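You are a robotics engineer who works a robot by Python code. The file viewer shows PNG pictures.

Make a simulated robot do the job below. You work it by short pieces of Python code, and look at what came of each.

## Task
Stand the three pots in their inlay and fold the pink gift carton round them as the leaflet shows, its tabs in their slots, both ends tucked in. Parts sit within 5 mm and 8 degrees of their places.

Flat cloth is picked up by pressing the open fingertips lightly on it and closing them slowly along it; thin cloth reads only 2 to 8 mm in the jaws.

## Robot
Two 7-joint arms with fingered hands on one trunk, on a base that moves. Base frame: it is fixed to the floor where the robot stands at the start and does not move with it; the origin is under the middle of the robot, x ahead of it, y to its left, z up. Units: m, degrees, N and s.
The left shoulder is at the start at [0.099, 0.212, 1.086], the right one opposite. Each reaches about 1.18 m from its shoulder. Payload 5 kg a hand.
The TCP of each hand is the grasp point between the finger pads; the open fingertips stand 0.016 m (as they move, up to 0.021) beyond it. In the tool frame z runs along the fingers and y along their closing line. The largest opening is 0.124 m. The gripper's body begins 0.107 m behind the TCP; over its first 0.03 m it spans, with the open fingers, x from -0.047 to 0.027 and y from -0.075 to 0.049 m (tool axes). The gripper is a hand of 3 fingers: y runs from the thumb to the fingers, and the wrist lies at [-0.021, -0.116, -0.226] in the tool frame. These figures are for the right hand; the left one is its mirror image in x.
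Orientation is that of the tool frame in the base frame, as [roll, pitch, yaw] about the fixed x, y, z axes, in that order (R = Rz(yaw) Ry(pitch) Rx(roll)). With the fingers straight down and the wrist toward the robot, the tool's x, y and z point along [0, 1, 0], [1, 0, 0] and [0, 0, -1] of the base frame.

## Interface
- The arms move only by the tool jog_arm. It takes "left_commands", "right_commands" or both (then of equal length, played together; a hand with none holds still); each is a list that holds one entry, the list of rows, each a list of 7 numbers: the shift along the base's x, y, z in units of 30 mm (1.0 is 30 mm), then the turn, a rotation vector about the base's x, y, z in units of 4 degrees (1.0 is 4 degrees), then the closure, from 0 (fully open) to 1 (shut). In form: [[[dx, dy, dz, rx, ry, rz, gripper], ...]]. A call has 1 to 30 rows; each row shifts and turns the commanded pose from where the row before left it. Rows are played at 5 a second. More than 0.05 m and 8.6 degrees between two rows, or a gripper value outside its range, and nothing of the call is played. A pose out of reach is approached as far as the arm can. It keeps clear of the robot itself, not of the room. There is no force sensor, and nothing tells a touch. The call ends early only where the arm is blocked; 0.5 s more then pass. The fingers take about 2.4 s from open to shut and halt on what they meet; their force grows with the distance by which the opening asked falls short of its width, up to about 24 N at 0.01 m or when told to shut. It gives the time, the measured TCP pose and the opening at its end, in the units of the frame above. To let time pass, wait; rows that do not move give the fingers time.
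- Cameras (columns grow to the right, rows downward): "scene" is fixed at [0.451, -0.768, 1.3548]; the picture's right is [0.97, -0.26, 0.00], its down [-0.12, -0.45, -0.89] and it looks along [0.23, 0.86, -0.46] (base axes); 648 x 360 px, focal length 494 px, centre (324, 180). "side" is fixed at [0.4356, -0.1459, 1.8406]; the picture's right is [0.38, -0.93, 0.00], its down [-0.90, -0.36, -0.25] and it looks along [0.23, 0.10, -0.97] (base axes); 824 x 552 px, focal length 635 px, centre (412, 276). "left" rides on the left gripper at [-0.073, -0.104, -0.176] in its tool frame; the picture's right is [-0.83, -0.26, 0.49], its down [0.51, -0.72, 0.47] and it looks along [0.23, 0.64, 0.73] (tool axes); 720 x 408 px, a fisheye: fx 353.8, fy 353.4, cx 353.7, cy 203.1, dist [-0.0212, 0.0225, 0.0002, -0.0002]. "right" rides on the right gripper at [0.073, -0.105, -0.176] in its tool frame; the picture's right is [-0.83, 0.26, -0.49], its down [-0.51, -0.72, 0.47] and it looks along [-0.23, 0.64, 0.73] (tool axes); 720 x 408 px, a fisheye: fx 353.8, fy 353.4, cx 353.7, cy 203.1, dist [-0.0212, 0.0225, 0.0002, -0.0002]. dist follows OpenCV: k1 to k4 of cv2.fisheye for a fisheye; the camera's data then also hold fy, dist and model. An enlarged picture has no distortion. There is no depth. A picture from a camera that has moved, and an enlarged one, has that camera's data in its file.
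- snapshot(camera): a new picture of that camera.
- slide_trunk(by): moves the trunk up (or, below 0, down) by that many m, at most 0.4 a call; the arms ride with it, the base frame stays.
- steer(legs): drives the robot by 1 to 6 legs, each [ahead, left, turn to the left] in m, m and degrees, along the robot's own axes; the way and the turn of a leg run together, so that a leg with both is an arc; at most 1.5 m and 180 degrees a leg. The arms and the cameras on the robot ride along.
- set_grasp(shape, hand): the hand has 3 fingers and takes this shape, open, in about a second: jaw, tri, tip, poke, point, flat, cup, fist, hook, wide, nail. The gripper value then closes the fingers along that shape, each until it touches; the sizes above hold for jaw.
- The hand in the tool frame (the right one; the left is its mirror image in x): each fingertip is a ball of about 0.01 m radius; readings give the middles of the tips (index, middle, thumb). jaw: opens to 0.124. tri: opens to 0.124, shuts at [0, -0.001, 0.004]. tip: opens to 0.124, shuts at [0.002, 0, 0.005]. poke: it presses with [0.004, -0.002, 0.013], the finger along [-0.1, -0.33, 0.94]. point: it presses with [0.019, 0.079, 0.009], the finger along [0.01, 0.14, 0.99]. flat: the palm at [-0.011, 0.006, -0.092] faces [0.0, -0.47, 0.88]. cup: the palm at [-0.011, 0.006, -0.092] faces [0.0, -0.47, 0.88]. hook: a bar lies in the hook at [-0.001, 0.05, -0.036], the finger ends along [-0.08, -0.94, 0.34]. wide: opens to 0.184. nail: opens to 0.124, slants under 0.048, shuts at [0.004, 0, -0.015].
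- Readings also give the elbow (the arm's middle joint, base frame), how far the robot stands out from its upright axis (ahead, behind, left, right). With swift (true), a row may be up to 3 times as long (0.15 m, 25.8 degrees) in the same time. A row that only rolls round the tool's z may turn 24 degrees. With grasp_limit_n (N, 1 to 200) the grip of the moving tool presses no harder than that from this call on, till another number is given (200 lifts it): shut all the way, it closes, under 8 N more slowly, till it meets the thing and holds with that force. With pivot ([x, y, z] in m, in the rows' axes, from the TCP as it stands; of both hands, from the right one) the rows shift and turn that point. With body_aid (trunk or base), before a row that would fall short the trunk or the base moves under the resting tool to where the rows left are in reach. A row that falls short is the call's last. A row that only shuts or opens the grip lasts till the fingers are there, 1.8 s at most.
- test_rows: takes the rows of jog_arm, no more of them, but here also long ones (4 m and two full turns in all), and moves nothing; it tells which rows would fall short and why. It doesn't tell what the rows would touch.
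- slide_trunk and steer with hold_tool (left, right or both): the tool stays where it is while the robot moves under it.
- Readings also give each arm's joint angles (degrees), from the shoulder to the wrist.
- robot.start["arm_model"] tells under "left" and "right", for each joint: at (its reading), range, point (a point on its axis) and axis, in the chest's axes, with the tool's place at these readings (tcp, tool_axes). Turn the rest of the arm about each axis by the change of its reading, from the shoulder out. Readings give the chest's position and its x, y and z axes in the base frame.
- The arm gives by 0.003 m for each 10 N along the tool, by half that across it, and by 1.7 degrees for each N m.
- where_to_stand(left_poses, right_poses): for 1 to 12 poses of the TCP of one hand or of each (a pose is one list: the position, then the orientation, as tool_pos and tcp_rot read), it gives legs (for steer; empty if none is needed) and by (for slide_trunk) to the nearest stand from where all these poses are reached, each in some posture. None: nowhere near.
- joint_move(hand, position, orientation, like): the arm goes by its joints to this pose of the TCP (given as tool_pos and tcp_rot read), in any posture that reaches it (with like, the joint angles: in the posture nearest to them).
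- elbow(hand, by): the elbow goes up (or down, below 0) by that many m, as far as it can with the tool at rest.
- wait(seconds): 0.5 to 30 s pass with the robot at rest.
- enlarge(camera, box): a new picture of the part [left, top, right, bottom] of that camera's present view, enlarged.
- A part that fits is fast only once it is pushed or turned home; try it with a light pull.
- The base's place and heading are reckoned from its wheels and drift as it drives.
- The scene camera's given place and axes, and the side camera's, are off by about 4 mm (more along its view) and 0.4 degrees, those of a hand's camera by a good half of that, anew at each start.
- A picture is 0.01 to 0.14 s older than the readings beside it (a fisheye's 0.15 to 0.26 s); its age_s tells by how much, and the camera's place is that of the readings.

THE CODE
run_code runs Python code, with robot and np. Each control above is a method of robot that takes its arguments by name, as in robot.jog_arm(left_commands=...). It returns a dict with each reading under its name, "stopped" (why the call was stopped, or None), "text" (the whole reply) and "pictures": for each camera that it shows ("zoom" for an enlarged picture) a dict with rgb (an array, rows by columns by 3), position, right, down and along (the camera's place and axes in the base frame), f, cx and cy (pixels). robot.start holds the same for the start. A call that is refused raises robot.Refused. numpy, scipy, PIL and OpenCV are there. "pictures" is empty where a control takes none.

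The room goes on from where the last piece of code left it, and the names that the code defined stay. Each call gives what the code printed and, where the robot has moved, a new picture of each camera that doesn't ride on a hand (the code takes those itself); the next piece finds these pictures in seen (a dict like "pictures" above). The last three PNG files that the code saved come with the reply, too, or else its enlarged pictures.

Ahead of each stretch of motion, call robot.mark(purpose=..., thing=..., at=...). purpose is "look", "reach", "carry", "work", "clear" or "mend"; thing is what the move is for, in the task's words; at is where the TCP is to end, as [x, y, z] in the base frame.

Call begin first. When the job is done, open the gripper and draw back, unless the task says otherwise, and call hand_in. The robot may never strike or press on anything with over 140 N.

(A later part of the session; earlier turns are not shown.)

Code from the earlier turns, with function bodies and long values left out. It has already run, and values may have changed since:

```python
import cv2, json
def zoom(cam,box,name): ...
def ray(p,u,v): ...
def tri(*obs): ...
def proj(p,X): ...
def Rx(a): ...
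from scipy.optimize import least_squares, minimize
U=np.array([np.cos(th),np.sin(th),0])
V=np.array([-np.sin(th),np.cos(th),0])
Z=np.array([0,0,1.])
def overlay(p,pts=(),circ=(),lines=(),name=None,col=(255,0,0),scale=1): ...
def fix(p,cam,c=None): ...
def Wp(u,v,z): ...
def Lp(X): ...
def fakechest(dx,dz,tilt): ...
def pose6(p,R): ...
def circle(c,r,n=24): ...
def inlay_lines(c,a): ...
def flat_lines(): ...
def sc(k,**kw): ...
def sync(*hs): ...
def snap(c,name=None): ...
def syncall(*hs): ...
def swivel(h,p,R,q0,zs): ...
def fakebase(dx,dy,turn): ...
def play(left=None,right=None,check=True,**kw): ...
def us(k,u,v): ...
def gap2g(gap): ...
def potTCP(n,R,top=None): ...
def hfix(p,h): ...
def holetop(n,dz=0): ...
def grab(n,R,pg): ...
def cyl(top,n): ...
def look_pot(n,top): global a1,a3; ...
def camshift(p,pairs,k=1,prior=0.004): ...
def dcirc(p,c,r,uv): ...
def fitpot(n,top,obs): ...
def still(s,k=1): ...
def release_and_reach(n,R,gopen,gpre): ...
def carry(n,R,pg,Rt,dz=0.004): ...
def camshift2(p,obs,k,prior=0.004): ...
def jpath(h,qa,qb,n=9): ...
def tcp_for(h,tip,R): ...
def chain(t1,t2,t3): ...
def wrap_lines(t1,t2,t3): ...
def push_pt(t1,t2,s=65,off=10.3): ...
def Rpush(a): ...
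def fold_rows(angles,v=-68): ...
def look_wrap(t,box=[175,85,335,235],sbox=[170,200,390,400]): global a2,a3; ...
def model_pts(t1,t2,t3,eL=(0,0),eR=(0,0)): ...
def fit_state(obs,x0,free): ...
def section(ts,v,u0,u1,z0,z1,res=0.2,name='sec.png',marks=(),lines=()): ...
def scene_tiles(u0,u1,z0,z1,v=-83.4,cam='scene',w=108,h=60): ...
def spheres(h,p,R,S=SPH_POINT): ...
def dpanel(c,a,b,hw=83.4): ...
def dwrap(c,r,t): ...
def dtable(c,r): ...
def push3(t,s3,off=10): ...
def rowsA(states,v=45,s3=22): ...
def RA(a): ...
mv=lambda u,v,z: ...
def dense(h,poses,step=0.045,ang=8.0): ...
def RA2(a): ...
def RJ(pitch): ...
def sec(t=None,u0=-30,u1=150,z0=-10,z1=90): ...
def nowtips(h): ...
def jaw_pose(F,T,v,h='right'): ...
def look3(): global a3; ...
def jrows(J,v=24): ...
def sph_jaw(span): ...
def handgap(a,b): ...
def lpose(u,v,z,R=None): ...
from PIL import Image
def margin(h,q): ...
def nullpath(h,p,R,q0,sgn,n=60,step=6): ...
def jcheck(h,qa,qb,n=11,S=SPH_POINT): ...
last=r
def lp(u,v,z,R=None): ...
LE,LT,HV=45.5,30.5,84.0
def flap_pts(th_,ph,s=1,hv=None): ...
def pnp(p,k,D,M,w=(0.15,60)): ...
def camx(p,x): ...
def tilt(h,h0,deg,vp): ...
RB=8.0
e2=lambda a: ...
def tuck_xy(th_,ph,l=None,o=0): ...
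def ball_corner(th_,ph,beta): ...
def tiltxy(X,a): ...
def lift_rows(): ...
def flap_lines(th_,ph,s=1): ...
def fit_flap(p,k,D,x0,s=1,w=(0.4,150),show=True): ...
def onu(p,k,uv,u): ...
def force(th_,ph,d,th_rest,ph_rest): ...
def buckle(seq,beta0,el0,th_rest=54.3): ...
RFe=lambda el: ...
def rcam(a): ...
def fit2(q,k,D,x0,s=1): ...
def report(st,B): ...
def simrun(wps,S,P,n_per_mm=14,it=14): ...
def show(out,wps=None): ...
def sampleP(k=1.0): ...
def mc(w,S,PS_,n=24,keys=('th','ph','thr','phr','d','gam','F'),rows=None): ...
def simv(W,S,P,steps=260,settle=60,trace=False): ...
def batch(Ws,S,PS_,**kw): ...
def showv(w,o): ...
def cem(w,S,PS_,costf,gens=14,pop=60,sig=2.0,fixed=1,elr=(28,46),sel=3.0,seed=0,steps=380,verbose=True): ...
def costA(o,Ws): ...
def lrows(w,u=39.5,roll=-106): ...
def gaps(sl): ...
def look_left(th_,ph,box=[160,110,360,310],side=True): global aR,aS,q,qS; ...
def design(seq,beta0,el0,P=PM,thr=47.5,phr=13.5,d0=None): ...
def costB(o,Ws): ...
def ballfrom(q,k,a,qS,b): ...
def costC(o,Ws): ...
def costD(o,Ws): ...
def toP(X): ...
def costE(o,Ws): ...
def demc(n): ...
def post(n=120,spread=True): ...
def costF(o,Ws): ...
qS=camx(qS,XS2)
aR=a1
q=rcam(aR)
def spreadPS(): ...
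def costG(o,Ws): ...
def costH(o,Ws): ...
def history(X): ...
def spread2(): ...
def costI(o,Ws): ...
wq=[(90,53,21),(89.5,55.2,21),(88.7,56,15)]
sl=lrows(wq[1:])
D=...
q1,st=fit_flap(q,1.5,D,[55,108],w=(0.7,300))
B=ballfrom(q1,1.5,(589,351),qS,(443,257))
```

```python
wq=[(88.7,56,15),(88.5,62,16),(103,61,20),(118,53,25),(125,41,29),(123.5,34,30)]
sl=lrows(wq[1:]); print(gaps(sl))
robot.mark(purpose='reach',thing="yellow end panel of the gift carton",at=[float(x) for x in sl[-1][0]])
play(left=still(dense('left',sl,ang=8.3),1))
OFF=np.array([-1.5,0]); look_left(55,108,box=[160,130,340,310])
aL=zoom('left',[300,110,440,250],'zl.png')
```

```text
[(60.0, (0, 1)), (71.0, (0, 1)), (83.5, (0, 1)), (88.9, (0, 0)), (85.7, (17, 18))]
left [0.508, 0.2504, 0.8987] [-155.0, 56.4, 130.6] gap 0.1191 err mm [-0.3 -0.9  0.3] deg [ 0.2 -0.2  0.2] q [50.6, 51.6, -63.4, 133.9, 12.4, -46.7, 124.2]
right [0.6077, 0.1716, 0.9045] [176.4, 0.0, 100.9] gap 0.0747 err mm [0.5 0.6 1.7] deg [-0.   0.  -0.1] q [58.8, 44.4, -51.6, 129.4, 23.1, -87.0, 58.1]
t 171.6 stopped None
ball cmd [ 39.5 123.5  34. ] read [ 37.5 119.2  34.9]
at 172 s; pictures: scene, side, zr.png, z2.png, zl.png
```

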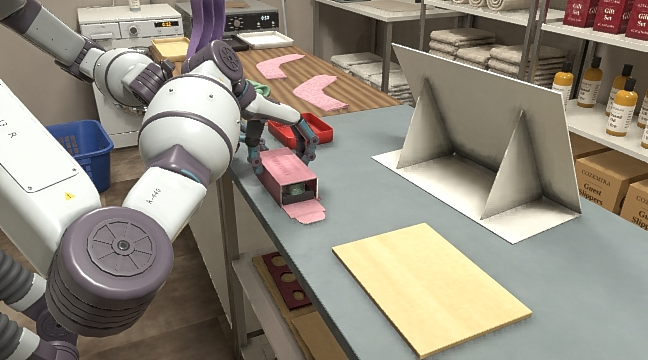

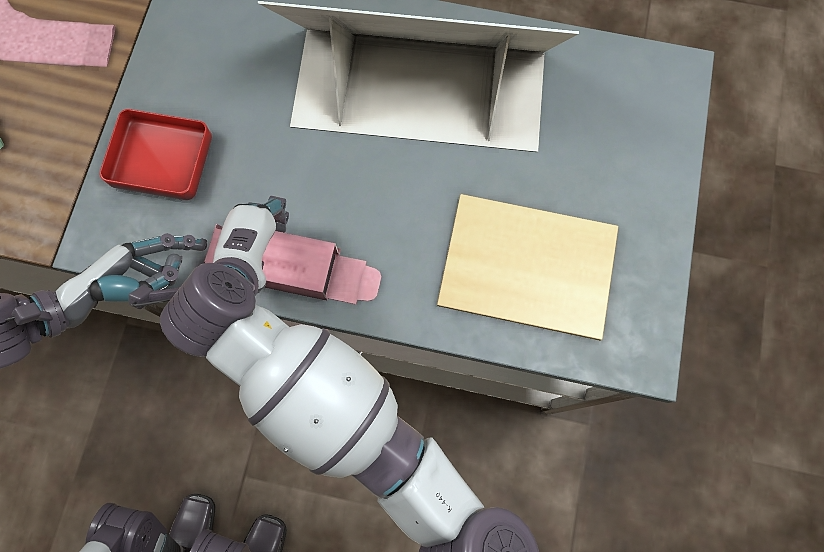

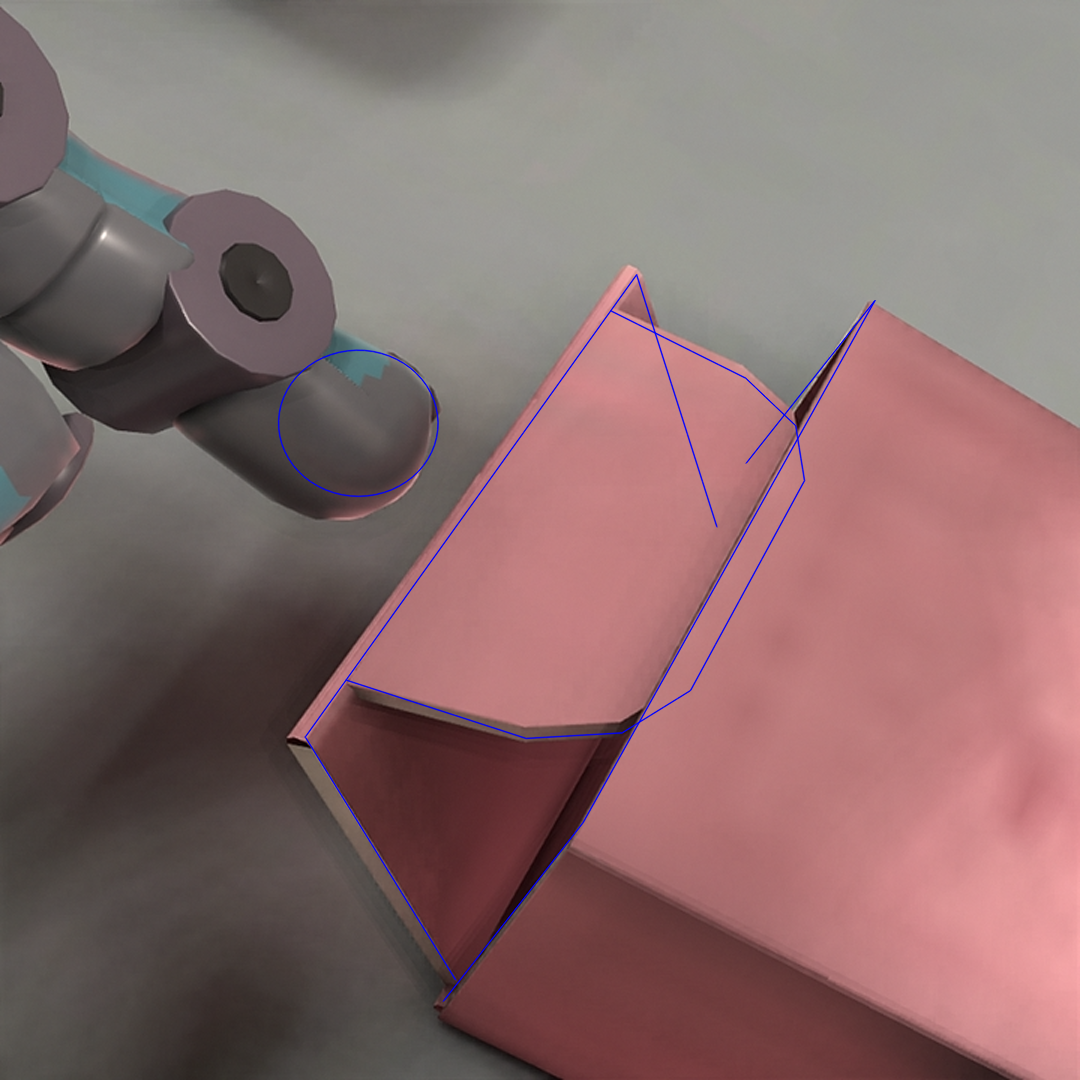

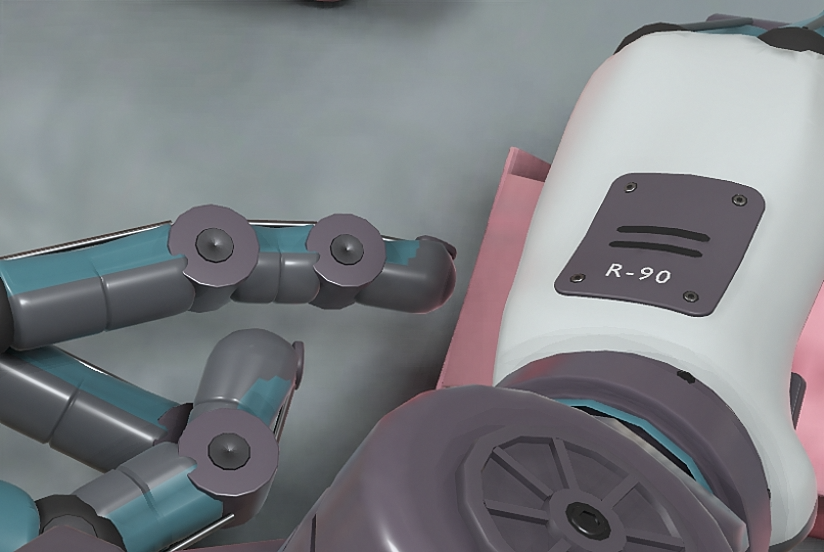

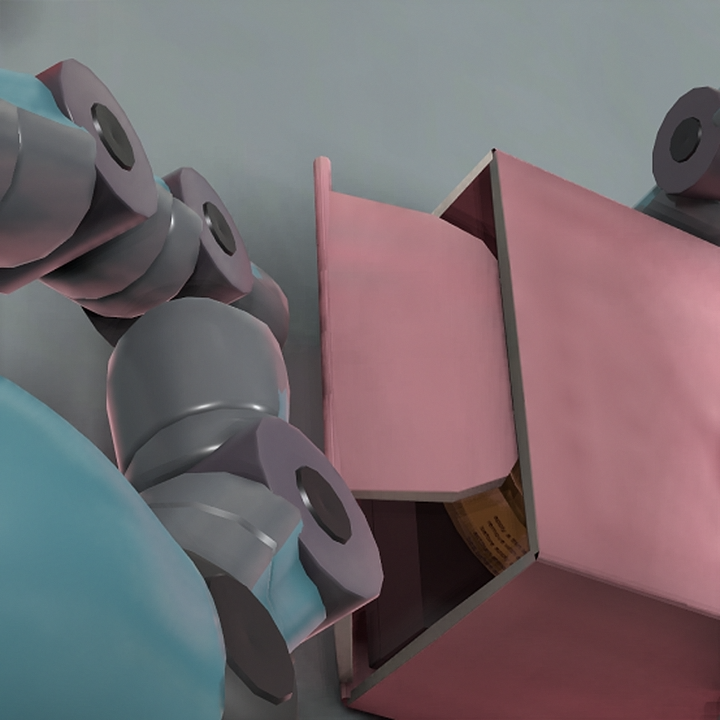

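```python
wq=[(123.5,34,30),(116,34,30),(108,34.5,30),(100,35.5,30),(93.5,36,30),(89.5,36.5,30)]
sl=lrows(wq[1:])
robot.mark(purpose='work',thing="push the yellow end of the gift carton shut",at=[float(x) for x in sl[-1][0]])
play(left=still(sl,1))
OFF=np.array([-2.5,0]); look_left(90,90,box=[160,130,340,310])
aL=zoom('left',[300,110,440,250],'zl.png')
```

```text
left [0.5136, 0.2193, 0.9012] [-155.2, 56.4, 130.9] gap 0.0001 err mm [-1.1  1.4  0.3] deg [ 0.2 -0.3  0.7] q [50.6, 46.5, -63.5, 133.3, 10.8, -51.4, 123.9]
right [0.6078, 0.1713, 0.9042] [176.5, -0.1, 100.9] gap 0.0738 err mm [0.6 0.3 1.4] deg [ 0.1  0.1 -0.1] q [58.7, 44.4, -51.6, 129.4, 23.1, -87.1, 58.1]
t 173.2 stopped None
ball cmd [39.5 89.5 36.5] read [37.7 90.2 36.6]
at 173 s; pictures: scene, side, zr.png, z2.png, zl.png
```

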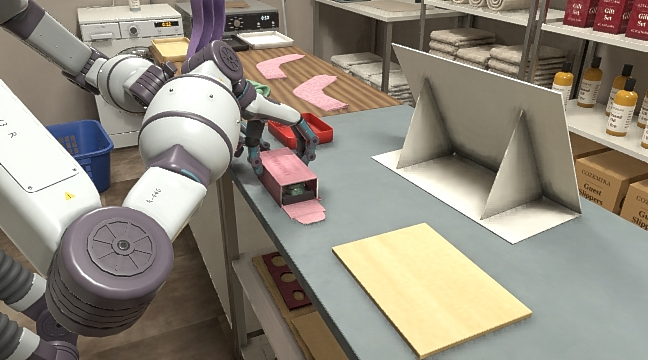

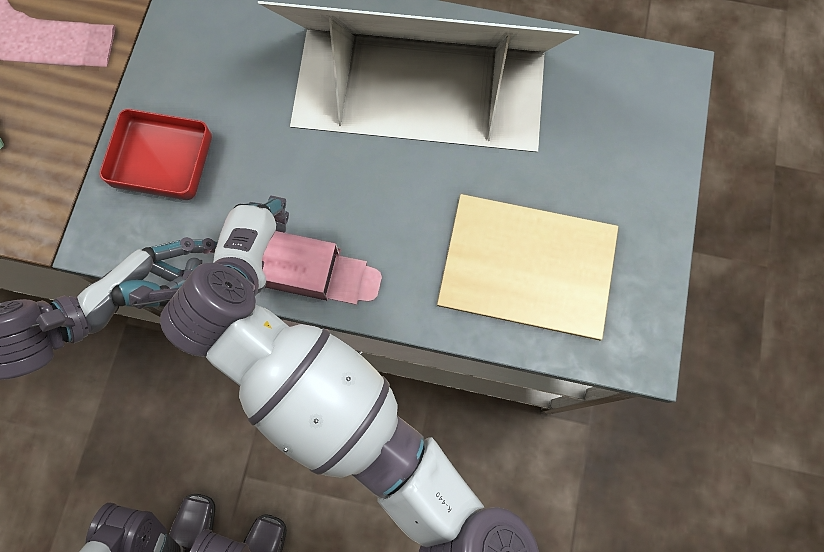

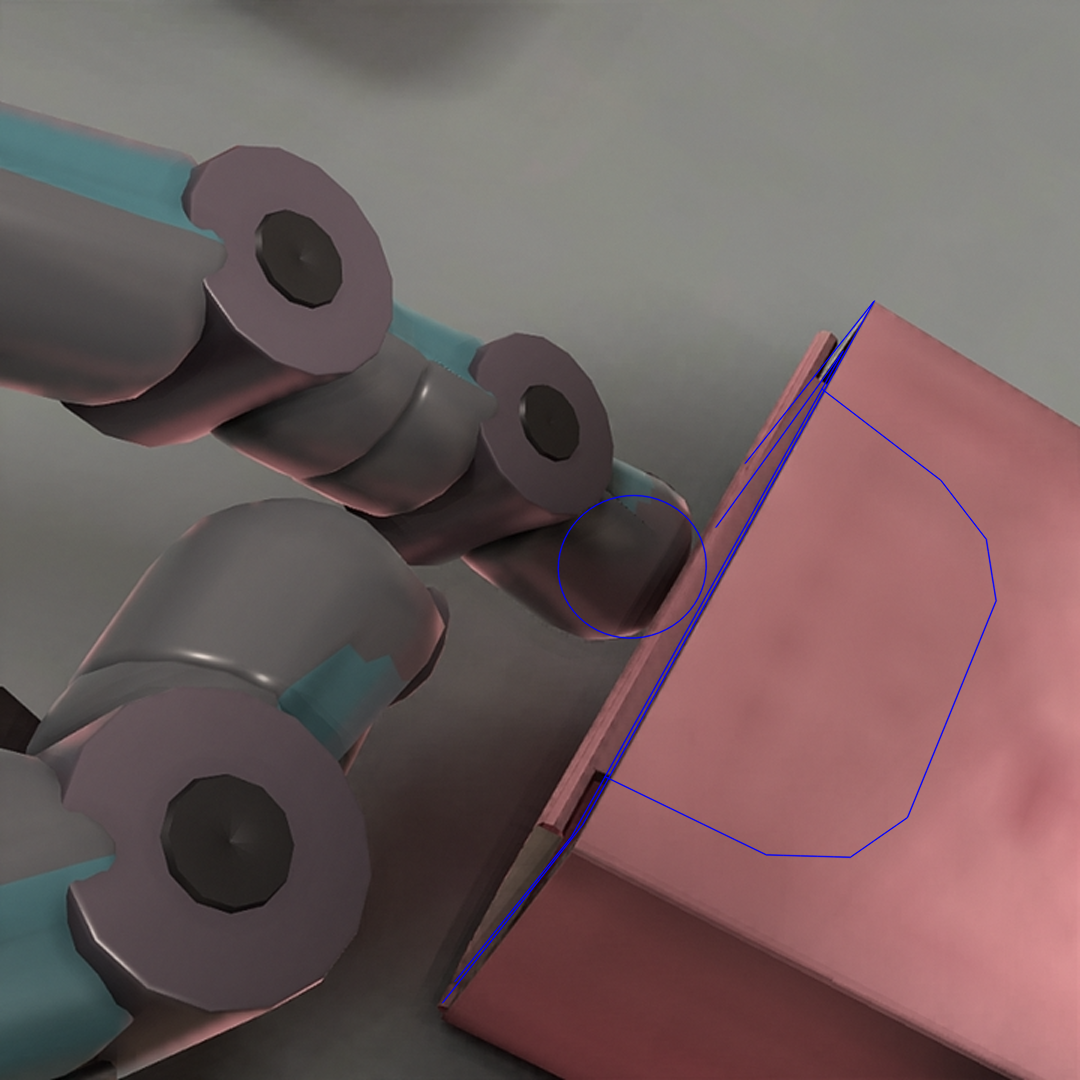

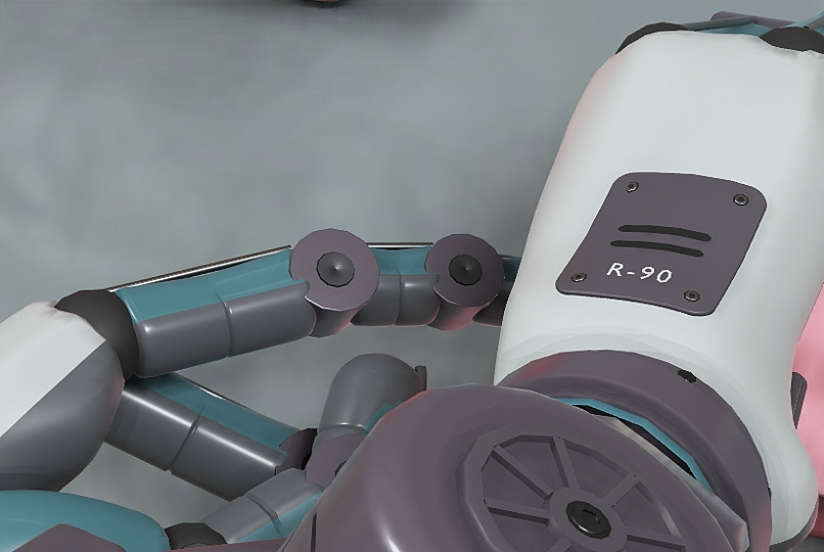

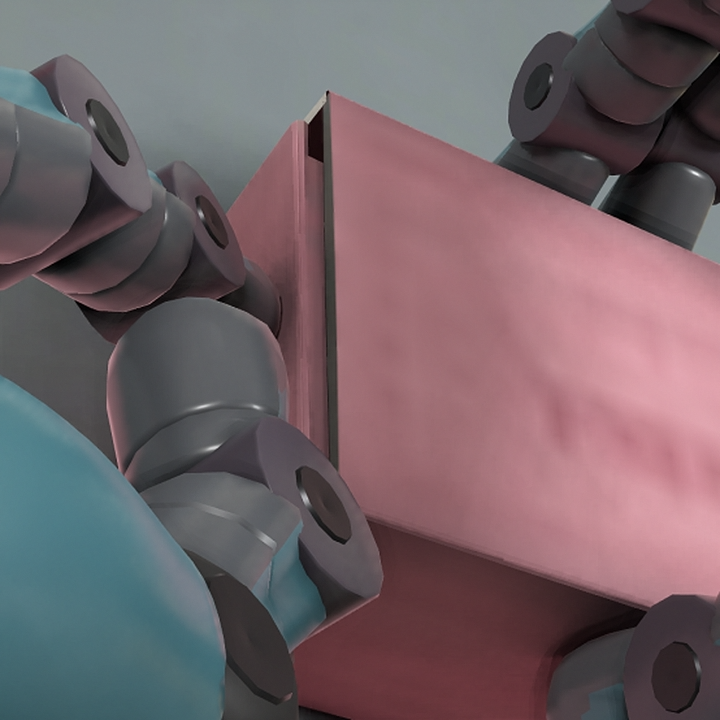

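```python
def fit_theta(q,k,D,x0=88,s=1):
    def f(x):
        M=flap_pts(x[6],90,s); qq=camx(q,x[:6])
        return np.r_[np.concatenate([proj(qq,Wp(*M[n_]))[0]-us(k,*uv) for n_,uv in D.items()]),x[:3]*0.7,x[3:6]*300]
    r=least_squares(f,np.r_[np.zeros(6),x0],loss='soft_l1'); print('theta',r.x[6].round(1),'cam',r.x[:3].round(1),'res',np.abs(r.fun).max().round(1)); return camx(q,r.x[:6])
q1=fit_theta(q,1.5,dict(C3=(875,301),c1=(443,1007),ff=(828,337),fn=(550,829)))
B=ballfrom(q1,1.5,(550,422),qS,(463,270))
robot.mark(purpose='work',thing="press the yellow end of the gift carton home",at=[float(x) for x in lrows([(85.5,37.5,30)])[0][0]])
play(left=still(lrows([(87.5,37,30),(85.5,37.5,30)]),1))
OFF=np.array([-7,0]); look_left(90,90,box=[160,130,340,310],side=False)
Image.fromarray(cv2.resize(aR['rgb'],None,fx=1.5,fy=1.5,interpolation=cv2.INTER_CUBIC)).save('zr.png')
aL=zoom('left',[300,110,440,250],'zl.png')
im=sec(u0=-30,u1=130)
```

```text
theta 87.0 cam [ 0.9  0.2 -1. ] res 2.4
dip [ 37.  107.3  54.4] [0.0, 0.0] ball [37.8 94.6 35.5] true-cmd [-1.7  5.1 -1. ]
left [0.5154, 0.2138, 0.9009] [-154.7, 56.3, 131.3] gap 0.0001 err mm [-0.1 -0.2 -1. ] deg [ 0.1 -0.1  0.7] q [51.8, 46.0, -64.4, 133.2, 10.7, -51.9, 124.7]
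right [0.6077, 0.1711, 0.9041] [176.5, 0.0, 100.9] gap 0.0741 err mm [0.5 0.1 1.3] deg [-0.   0.1 -0.1] q [58.8, 44.4, -51.6, 129.4, 23.1, -87.1, 58.1]
t 174.3 stopped None
ball cmd [39.5 85.5 37.5] read [36.2 82.9 36.8]
at 174 s; pictures: scene, side, zr.png, zl.png, sec.png
```

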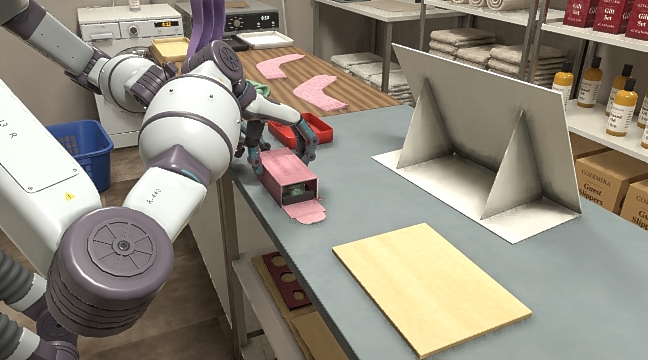

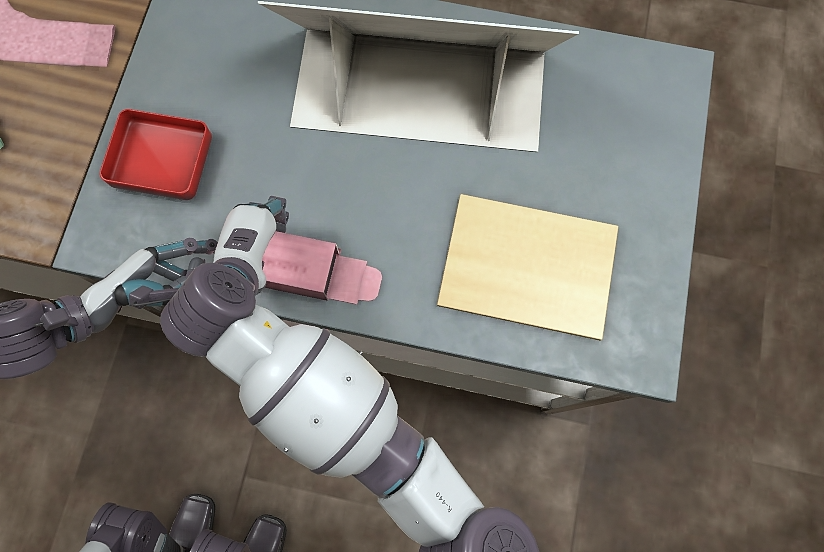

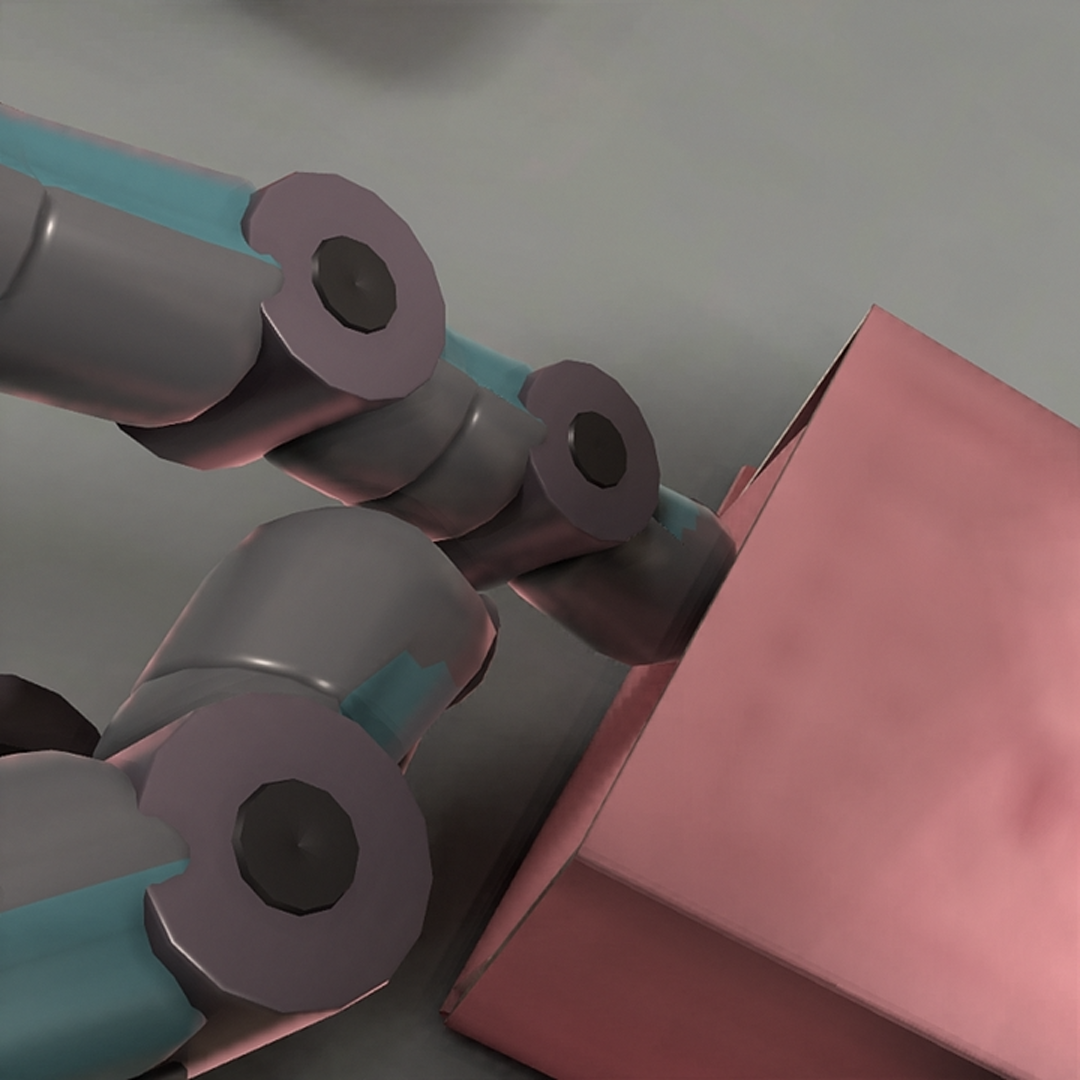

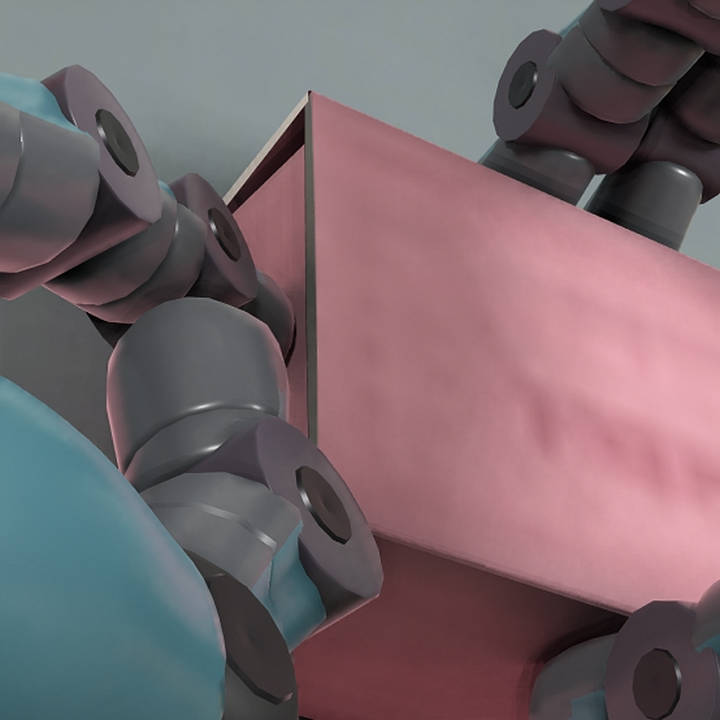

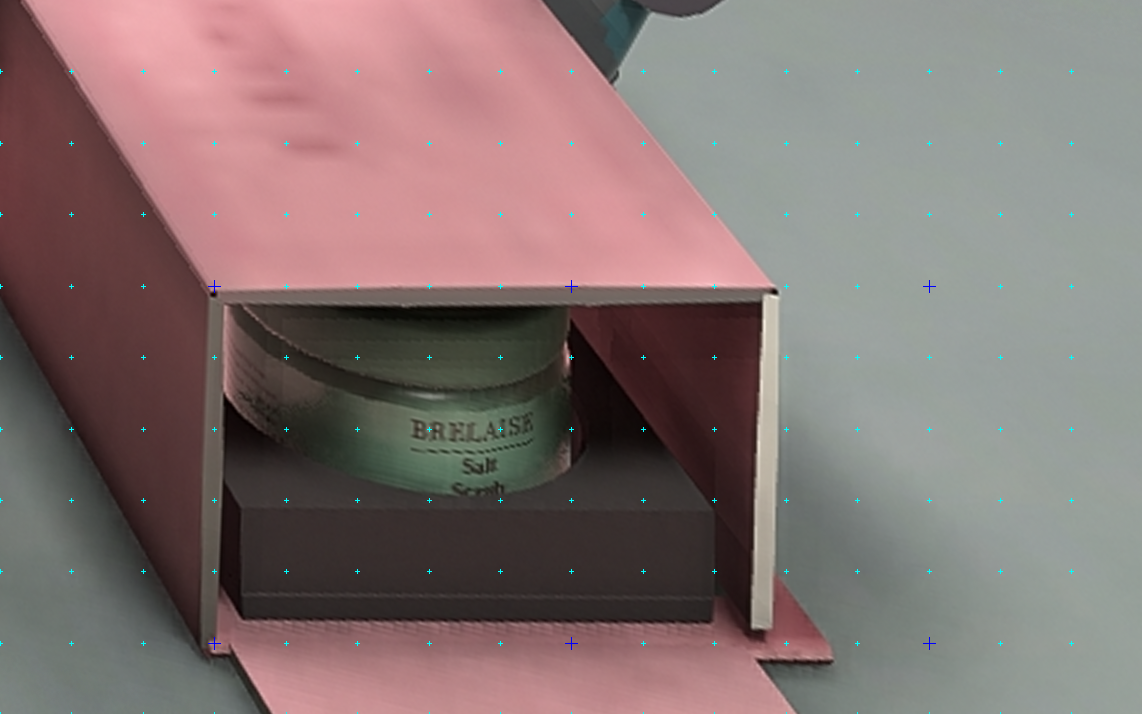

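```python
sl=lrows([(92,37.5,30),(103,40,31),(122,52,33),(140,70,35)])
robot.mark(purpose='clear',thing="yellow end of the gift carton",at=[float(x) for x in sl[-1][0]])
play(left=still(sl,1))
aR=zoom('right',[200,160,340,300],'zr.png'); q=rcam(aR)
Image.fromarray(cv2.resize(aR['rgb'],None,fx=1.5,fy=1.5,interpolation=cv2.INTER_CUBIC)).save('zr.png')
aL=zoom('left',[380,130,500,270],'zl.png')
im=sec(u0=-30,u1=130)
```

```text
left [0.5061, 0.2673, 0.9317] [-158.8, 52.0, 127.6] gap 0.0001 err mm [ 0.9  0.  -2.5] deg [ 0.1 -0.2  0.3] q [56.3, 53.6, -63.6, 138.0, 18.8, -54.6, 121.9]
right [0.6077, 0.1717, 0.9041] [176.3, -0.1, 101.1] gap 0.0741 err mm [0.5 0.7 1.3] deg [ 0.1 -0.1  0.1] q [58.8, 44.4, -51.6, 129.5, 23.1, -87.1, 58.1]
t 175.7 stopped None
at 176 s; pictures: scene, side, zr.png, zl.png, sec.png
```

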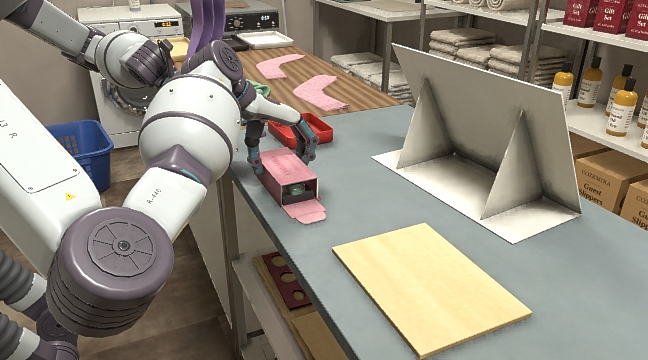

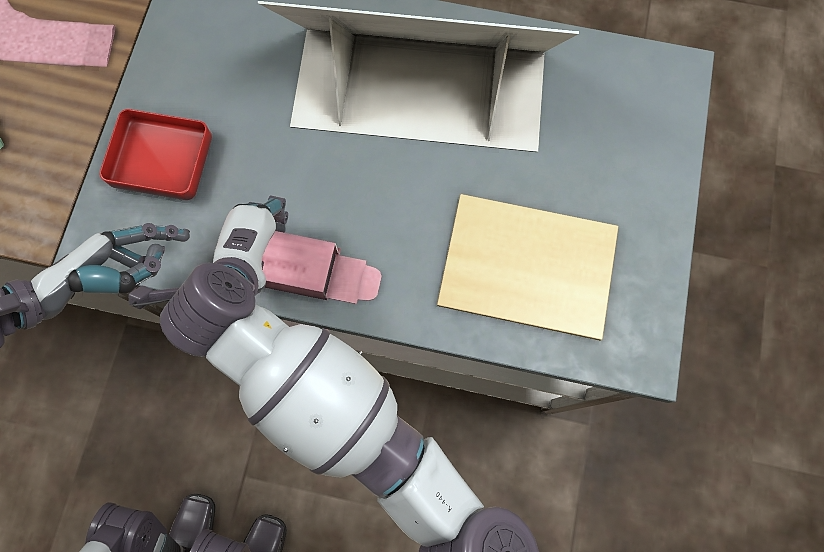

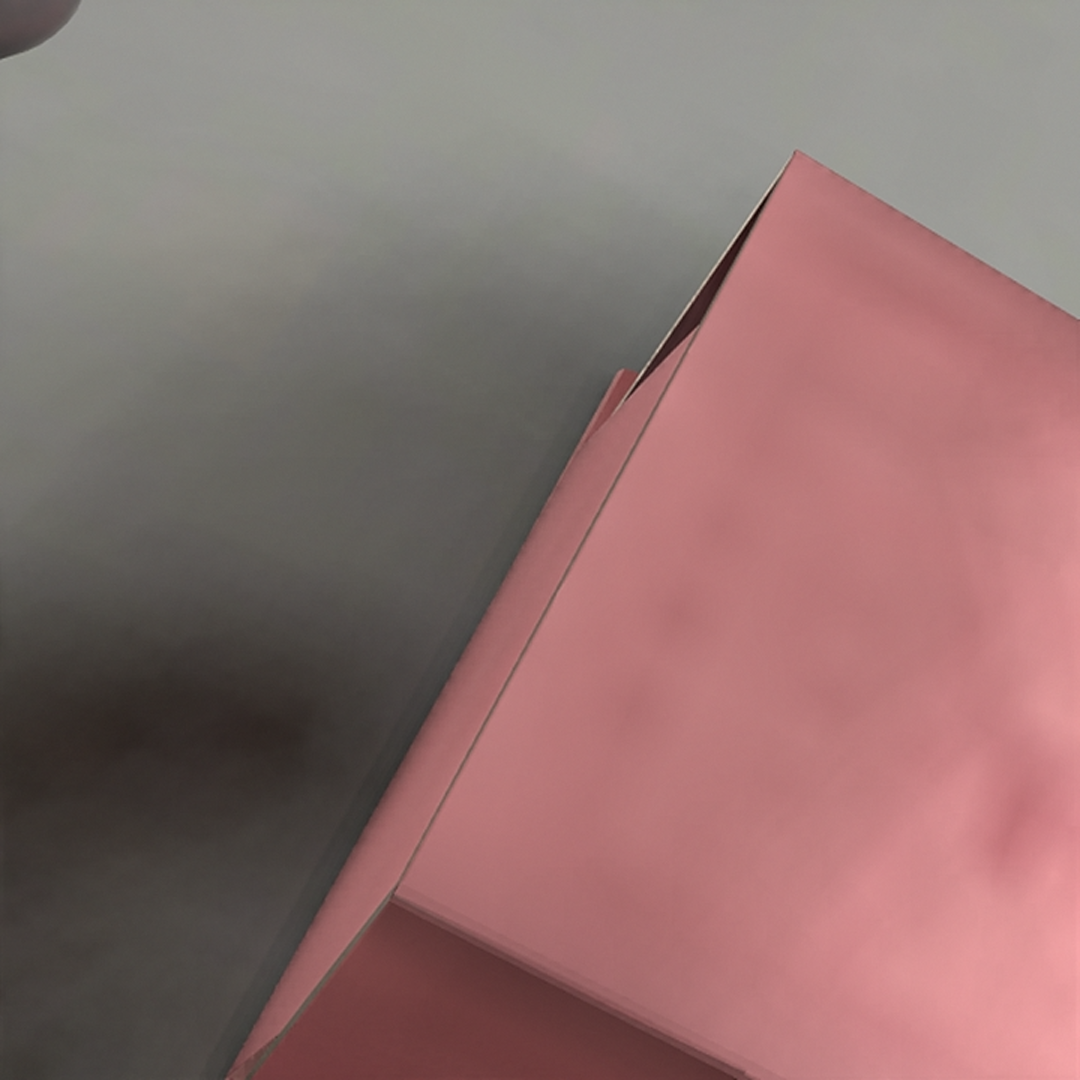

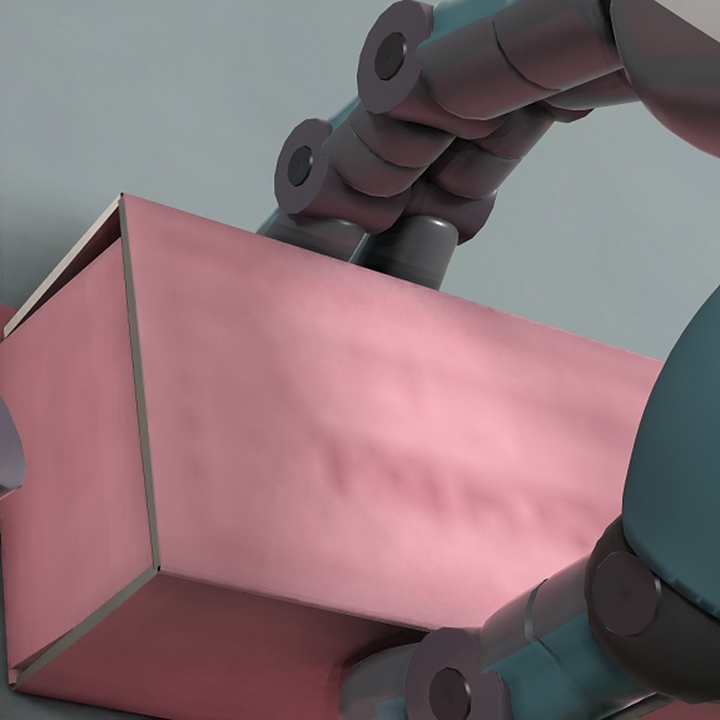

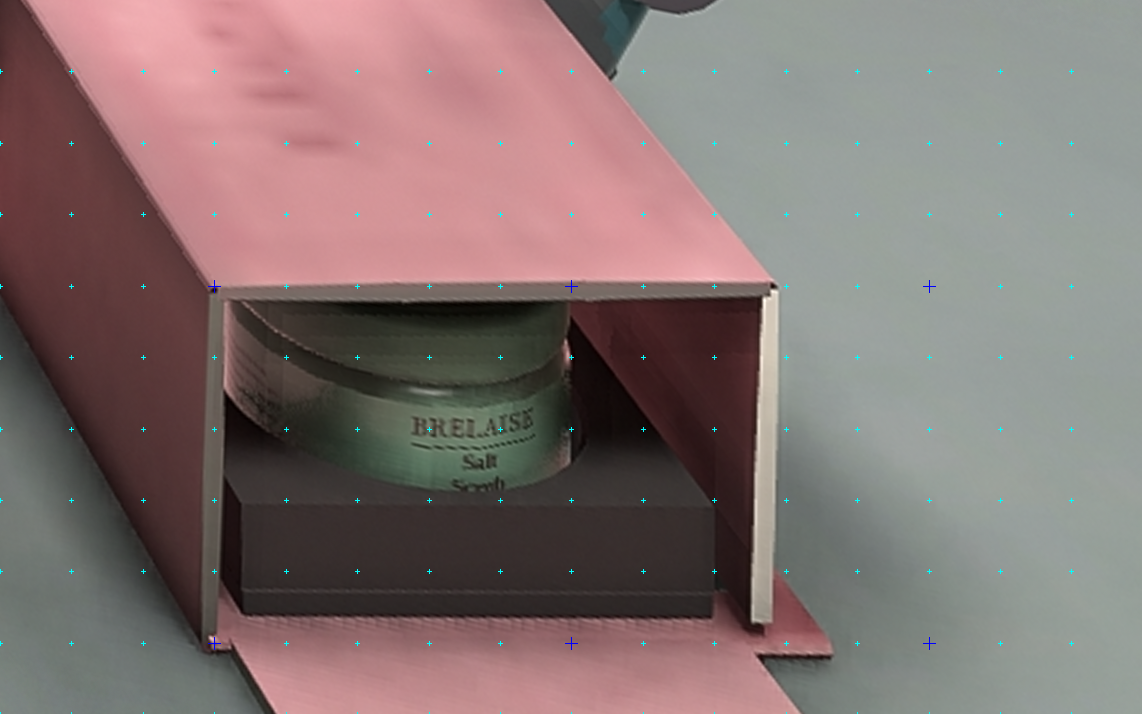

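```python
aR=zoom('right',[200,170,340,310],'zr.png'); q=rcam(aR)
aL=zoom('left',[360,150,440,270],'zl.png'); qL=fix(aL,'left')
def end_lines(th_,s=1,hv=None):
    hv=hv or HV; o=lambda l:(hv+l*np.cos(np.radians(th_))+1.25*np.sin(np.radians(th_)),l*np.sin(np.radians(th_))-1.25*np.cos(np.radians(th_)))
    return [[Wp(u,s*o(l)[0],o(l)[1]) for u,l in((74.9,0),(74.9,45.5),(2.7,45.5),(2.7,0))]]
Image.fromarray(cv2.resize(aR['rgb'],None,fx=1.5,fy=1.5,interpolation=cv2.INTER_CUBIC)).save('zr.png')
Image.fromarray(cv2.resize(aL['rgb'],None,fx=1.5,fy=1.5,interpolation=cv2.INTER_CUBIC)).save('zl.png'); print(Lp(qL['position']))
```

```text
[-122.5126  222.5442  251.6686]
at 176 s; pictures: zr.png, zl.png
```

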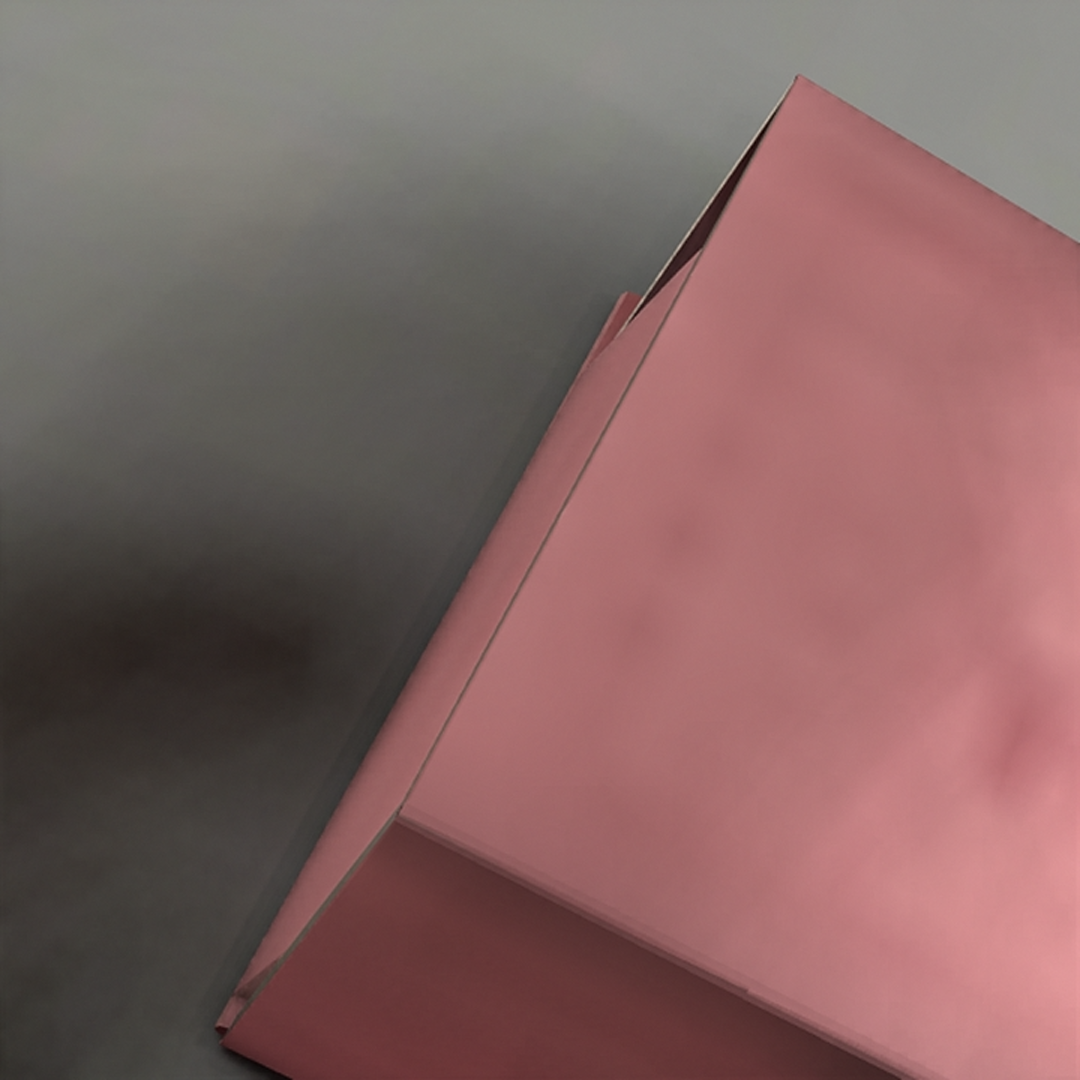

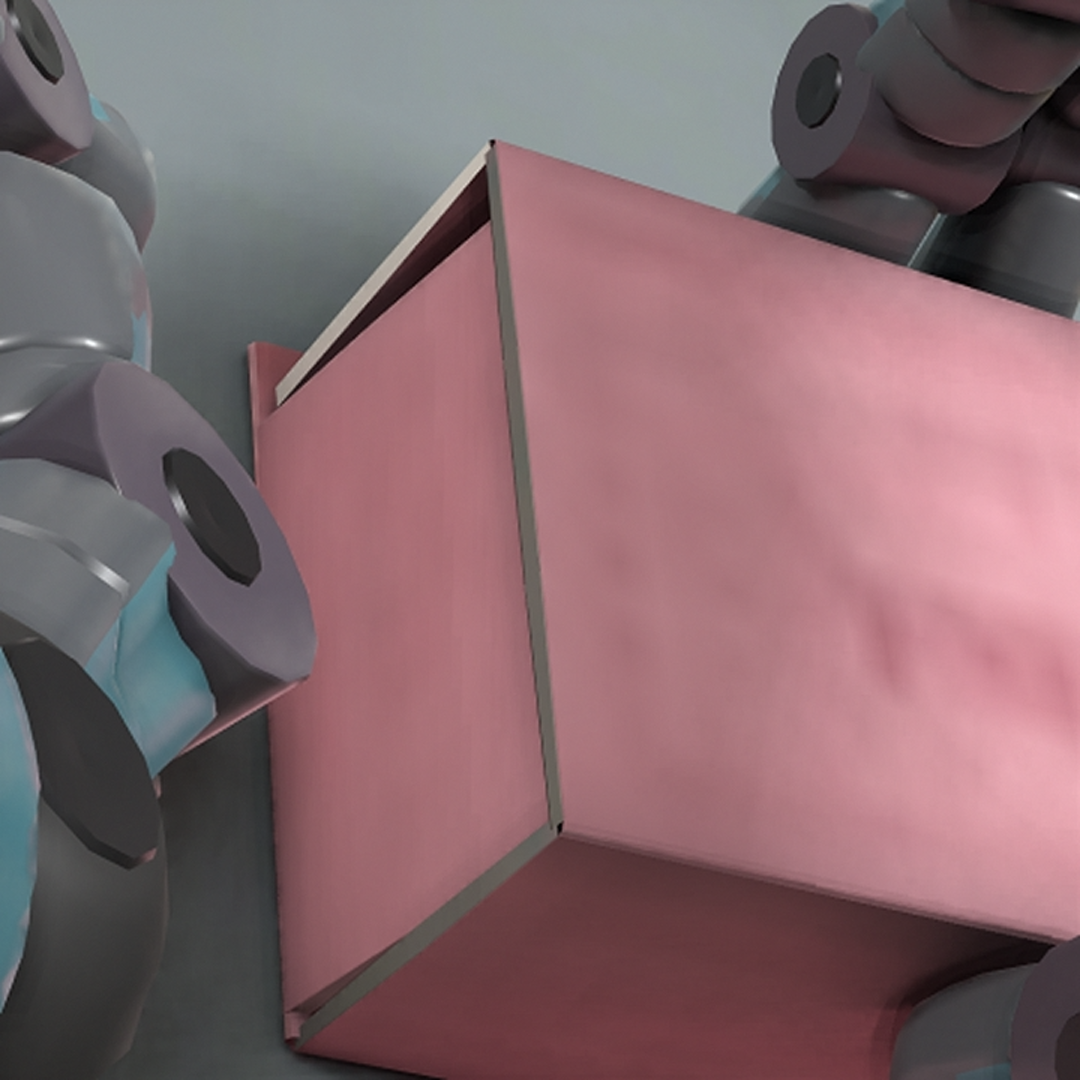

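```python
def panel_angle(cam,k,D,edge,s=1):
    M=flap_pts(90,90,s); M['C2']=np.array([1.6,s*HV,49.8]); M['C3']=np.array([79.6,s*HV,49.8]); M['c1']=np.array([0,s*HV,0]); M['far']=np.array([86.3,s*(HV+0.8),1.0])
    x=pnp(cam,k,D,M,w=(0.3,150)); c=camx(cam,x); P=[onu(c,k,uv,74.9) for uv in edge]; d=P[1]-P[0]
    print(P,'angle',np.degrees(np.arctan2(d[2],s*d[1])).round(1)); return c
cR=panel_angle(q,1.5,dict(C3=(798,77),C2=(400,812),c1=(222,1031),far=(623,294)),[(594,362),(701,248)])
cL=panel_angle(qL,1.5,dict(C3=(492,144),C2=(560,827),c1=(293,1042),far=(253,344)),[(259,426),(489,222)])
for a,b in [((798,77),(492,144)),((400,812),(560,827)),((222,1031),(293,1042)),((594,362),(259,426))]: print(Lp(tri((cR,*us(1.5,*a)),(cL,*us(1.5,*b)))[0]).round(1))
# the far edge as the meeting of the two viewing planes
def plane(c,k,e):
    r_=[ray(c,*us(k,*uv))[1] for uv in e]; return np.cross(*r_)
d=np.cross(plane(cR,1.5,[(594,362),(701,248)]),plane(cL,1.5,[(259,426),(489,222)])); d=np.array([d@U,d@V,d@Z]); d*=np.sign(d[2])/np.linalg.norm(d); print(d,np.degrees(np.arctan2(d[2],d[1])))
overlay(cL,lines=end_lines(90)+end_lines(98),name='zl.png',scale=1.5,col=(0,0,255))
```

```text
pnp [ 5.2 -0.6  0.8] [-0.21  0.8  -0.56] res 4.3
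[array([74.9, 84.5,  2.7]), array([74.9, 82.5, 27.8])] angle 94.6
pnp [0.2 6.1 1. ] [-0.49  0.31  0.21] res 2.3
[array([74.9, 84.7,  0.6]), array([74.9, 80.7, 43.8])] angle 95.3
[79.2 84.1 50.6]
[ 1.5 84.  49.6]
[ 0.2 84.1  0.2]
[76.  84.3  0.1]
[-0.0215 -0.0738  0.997 ] 94.23509862941513
at 176 s; pictures: zl.png
```

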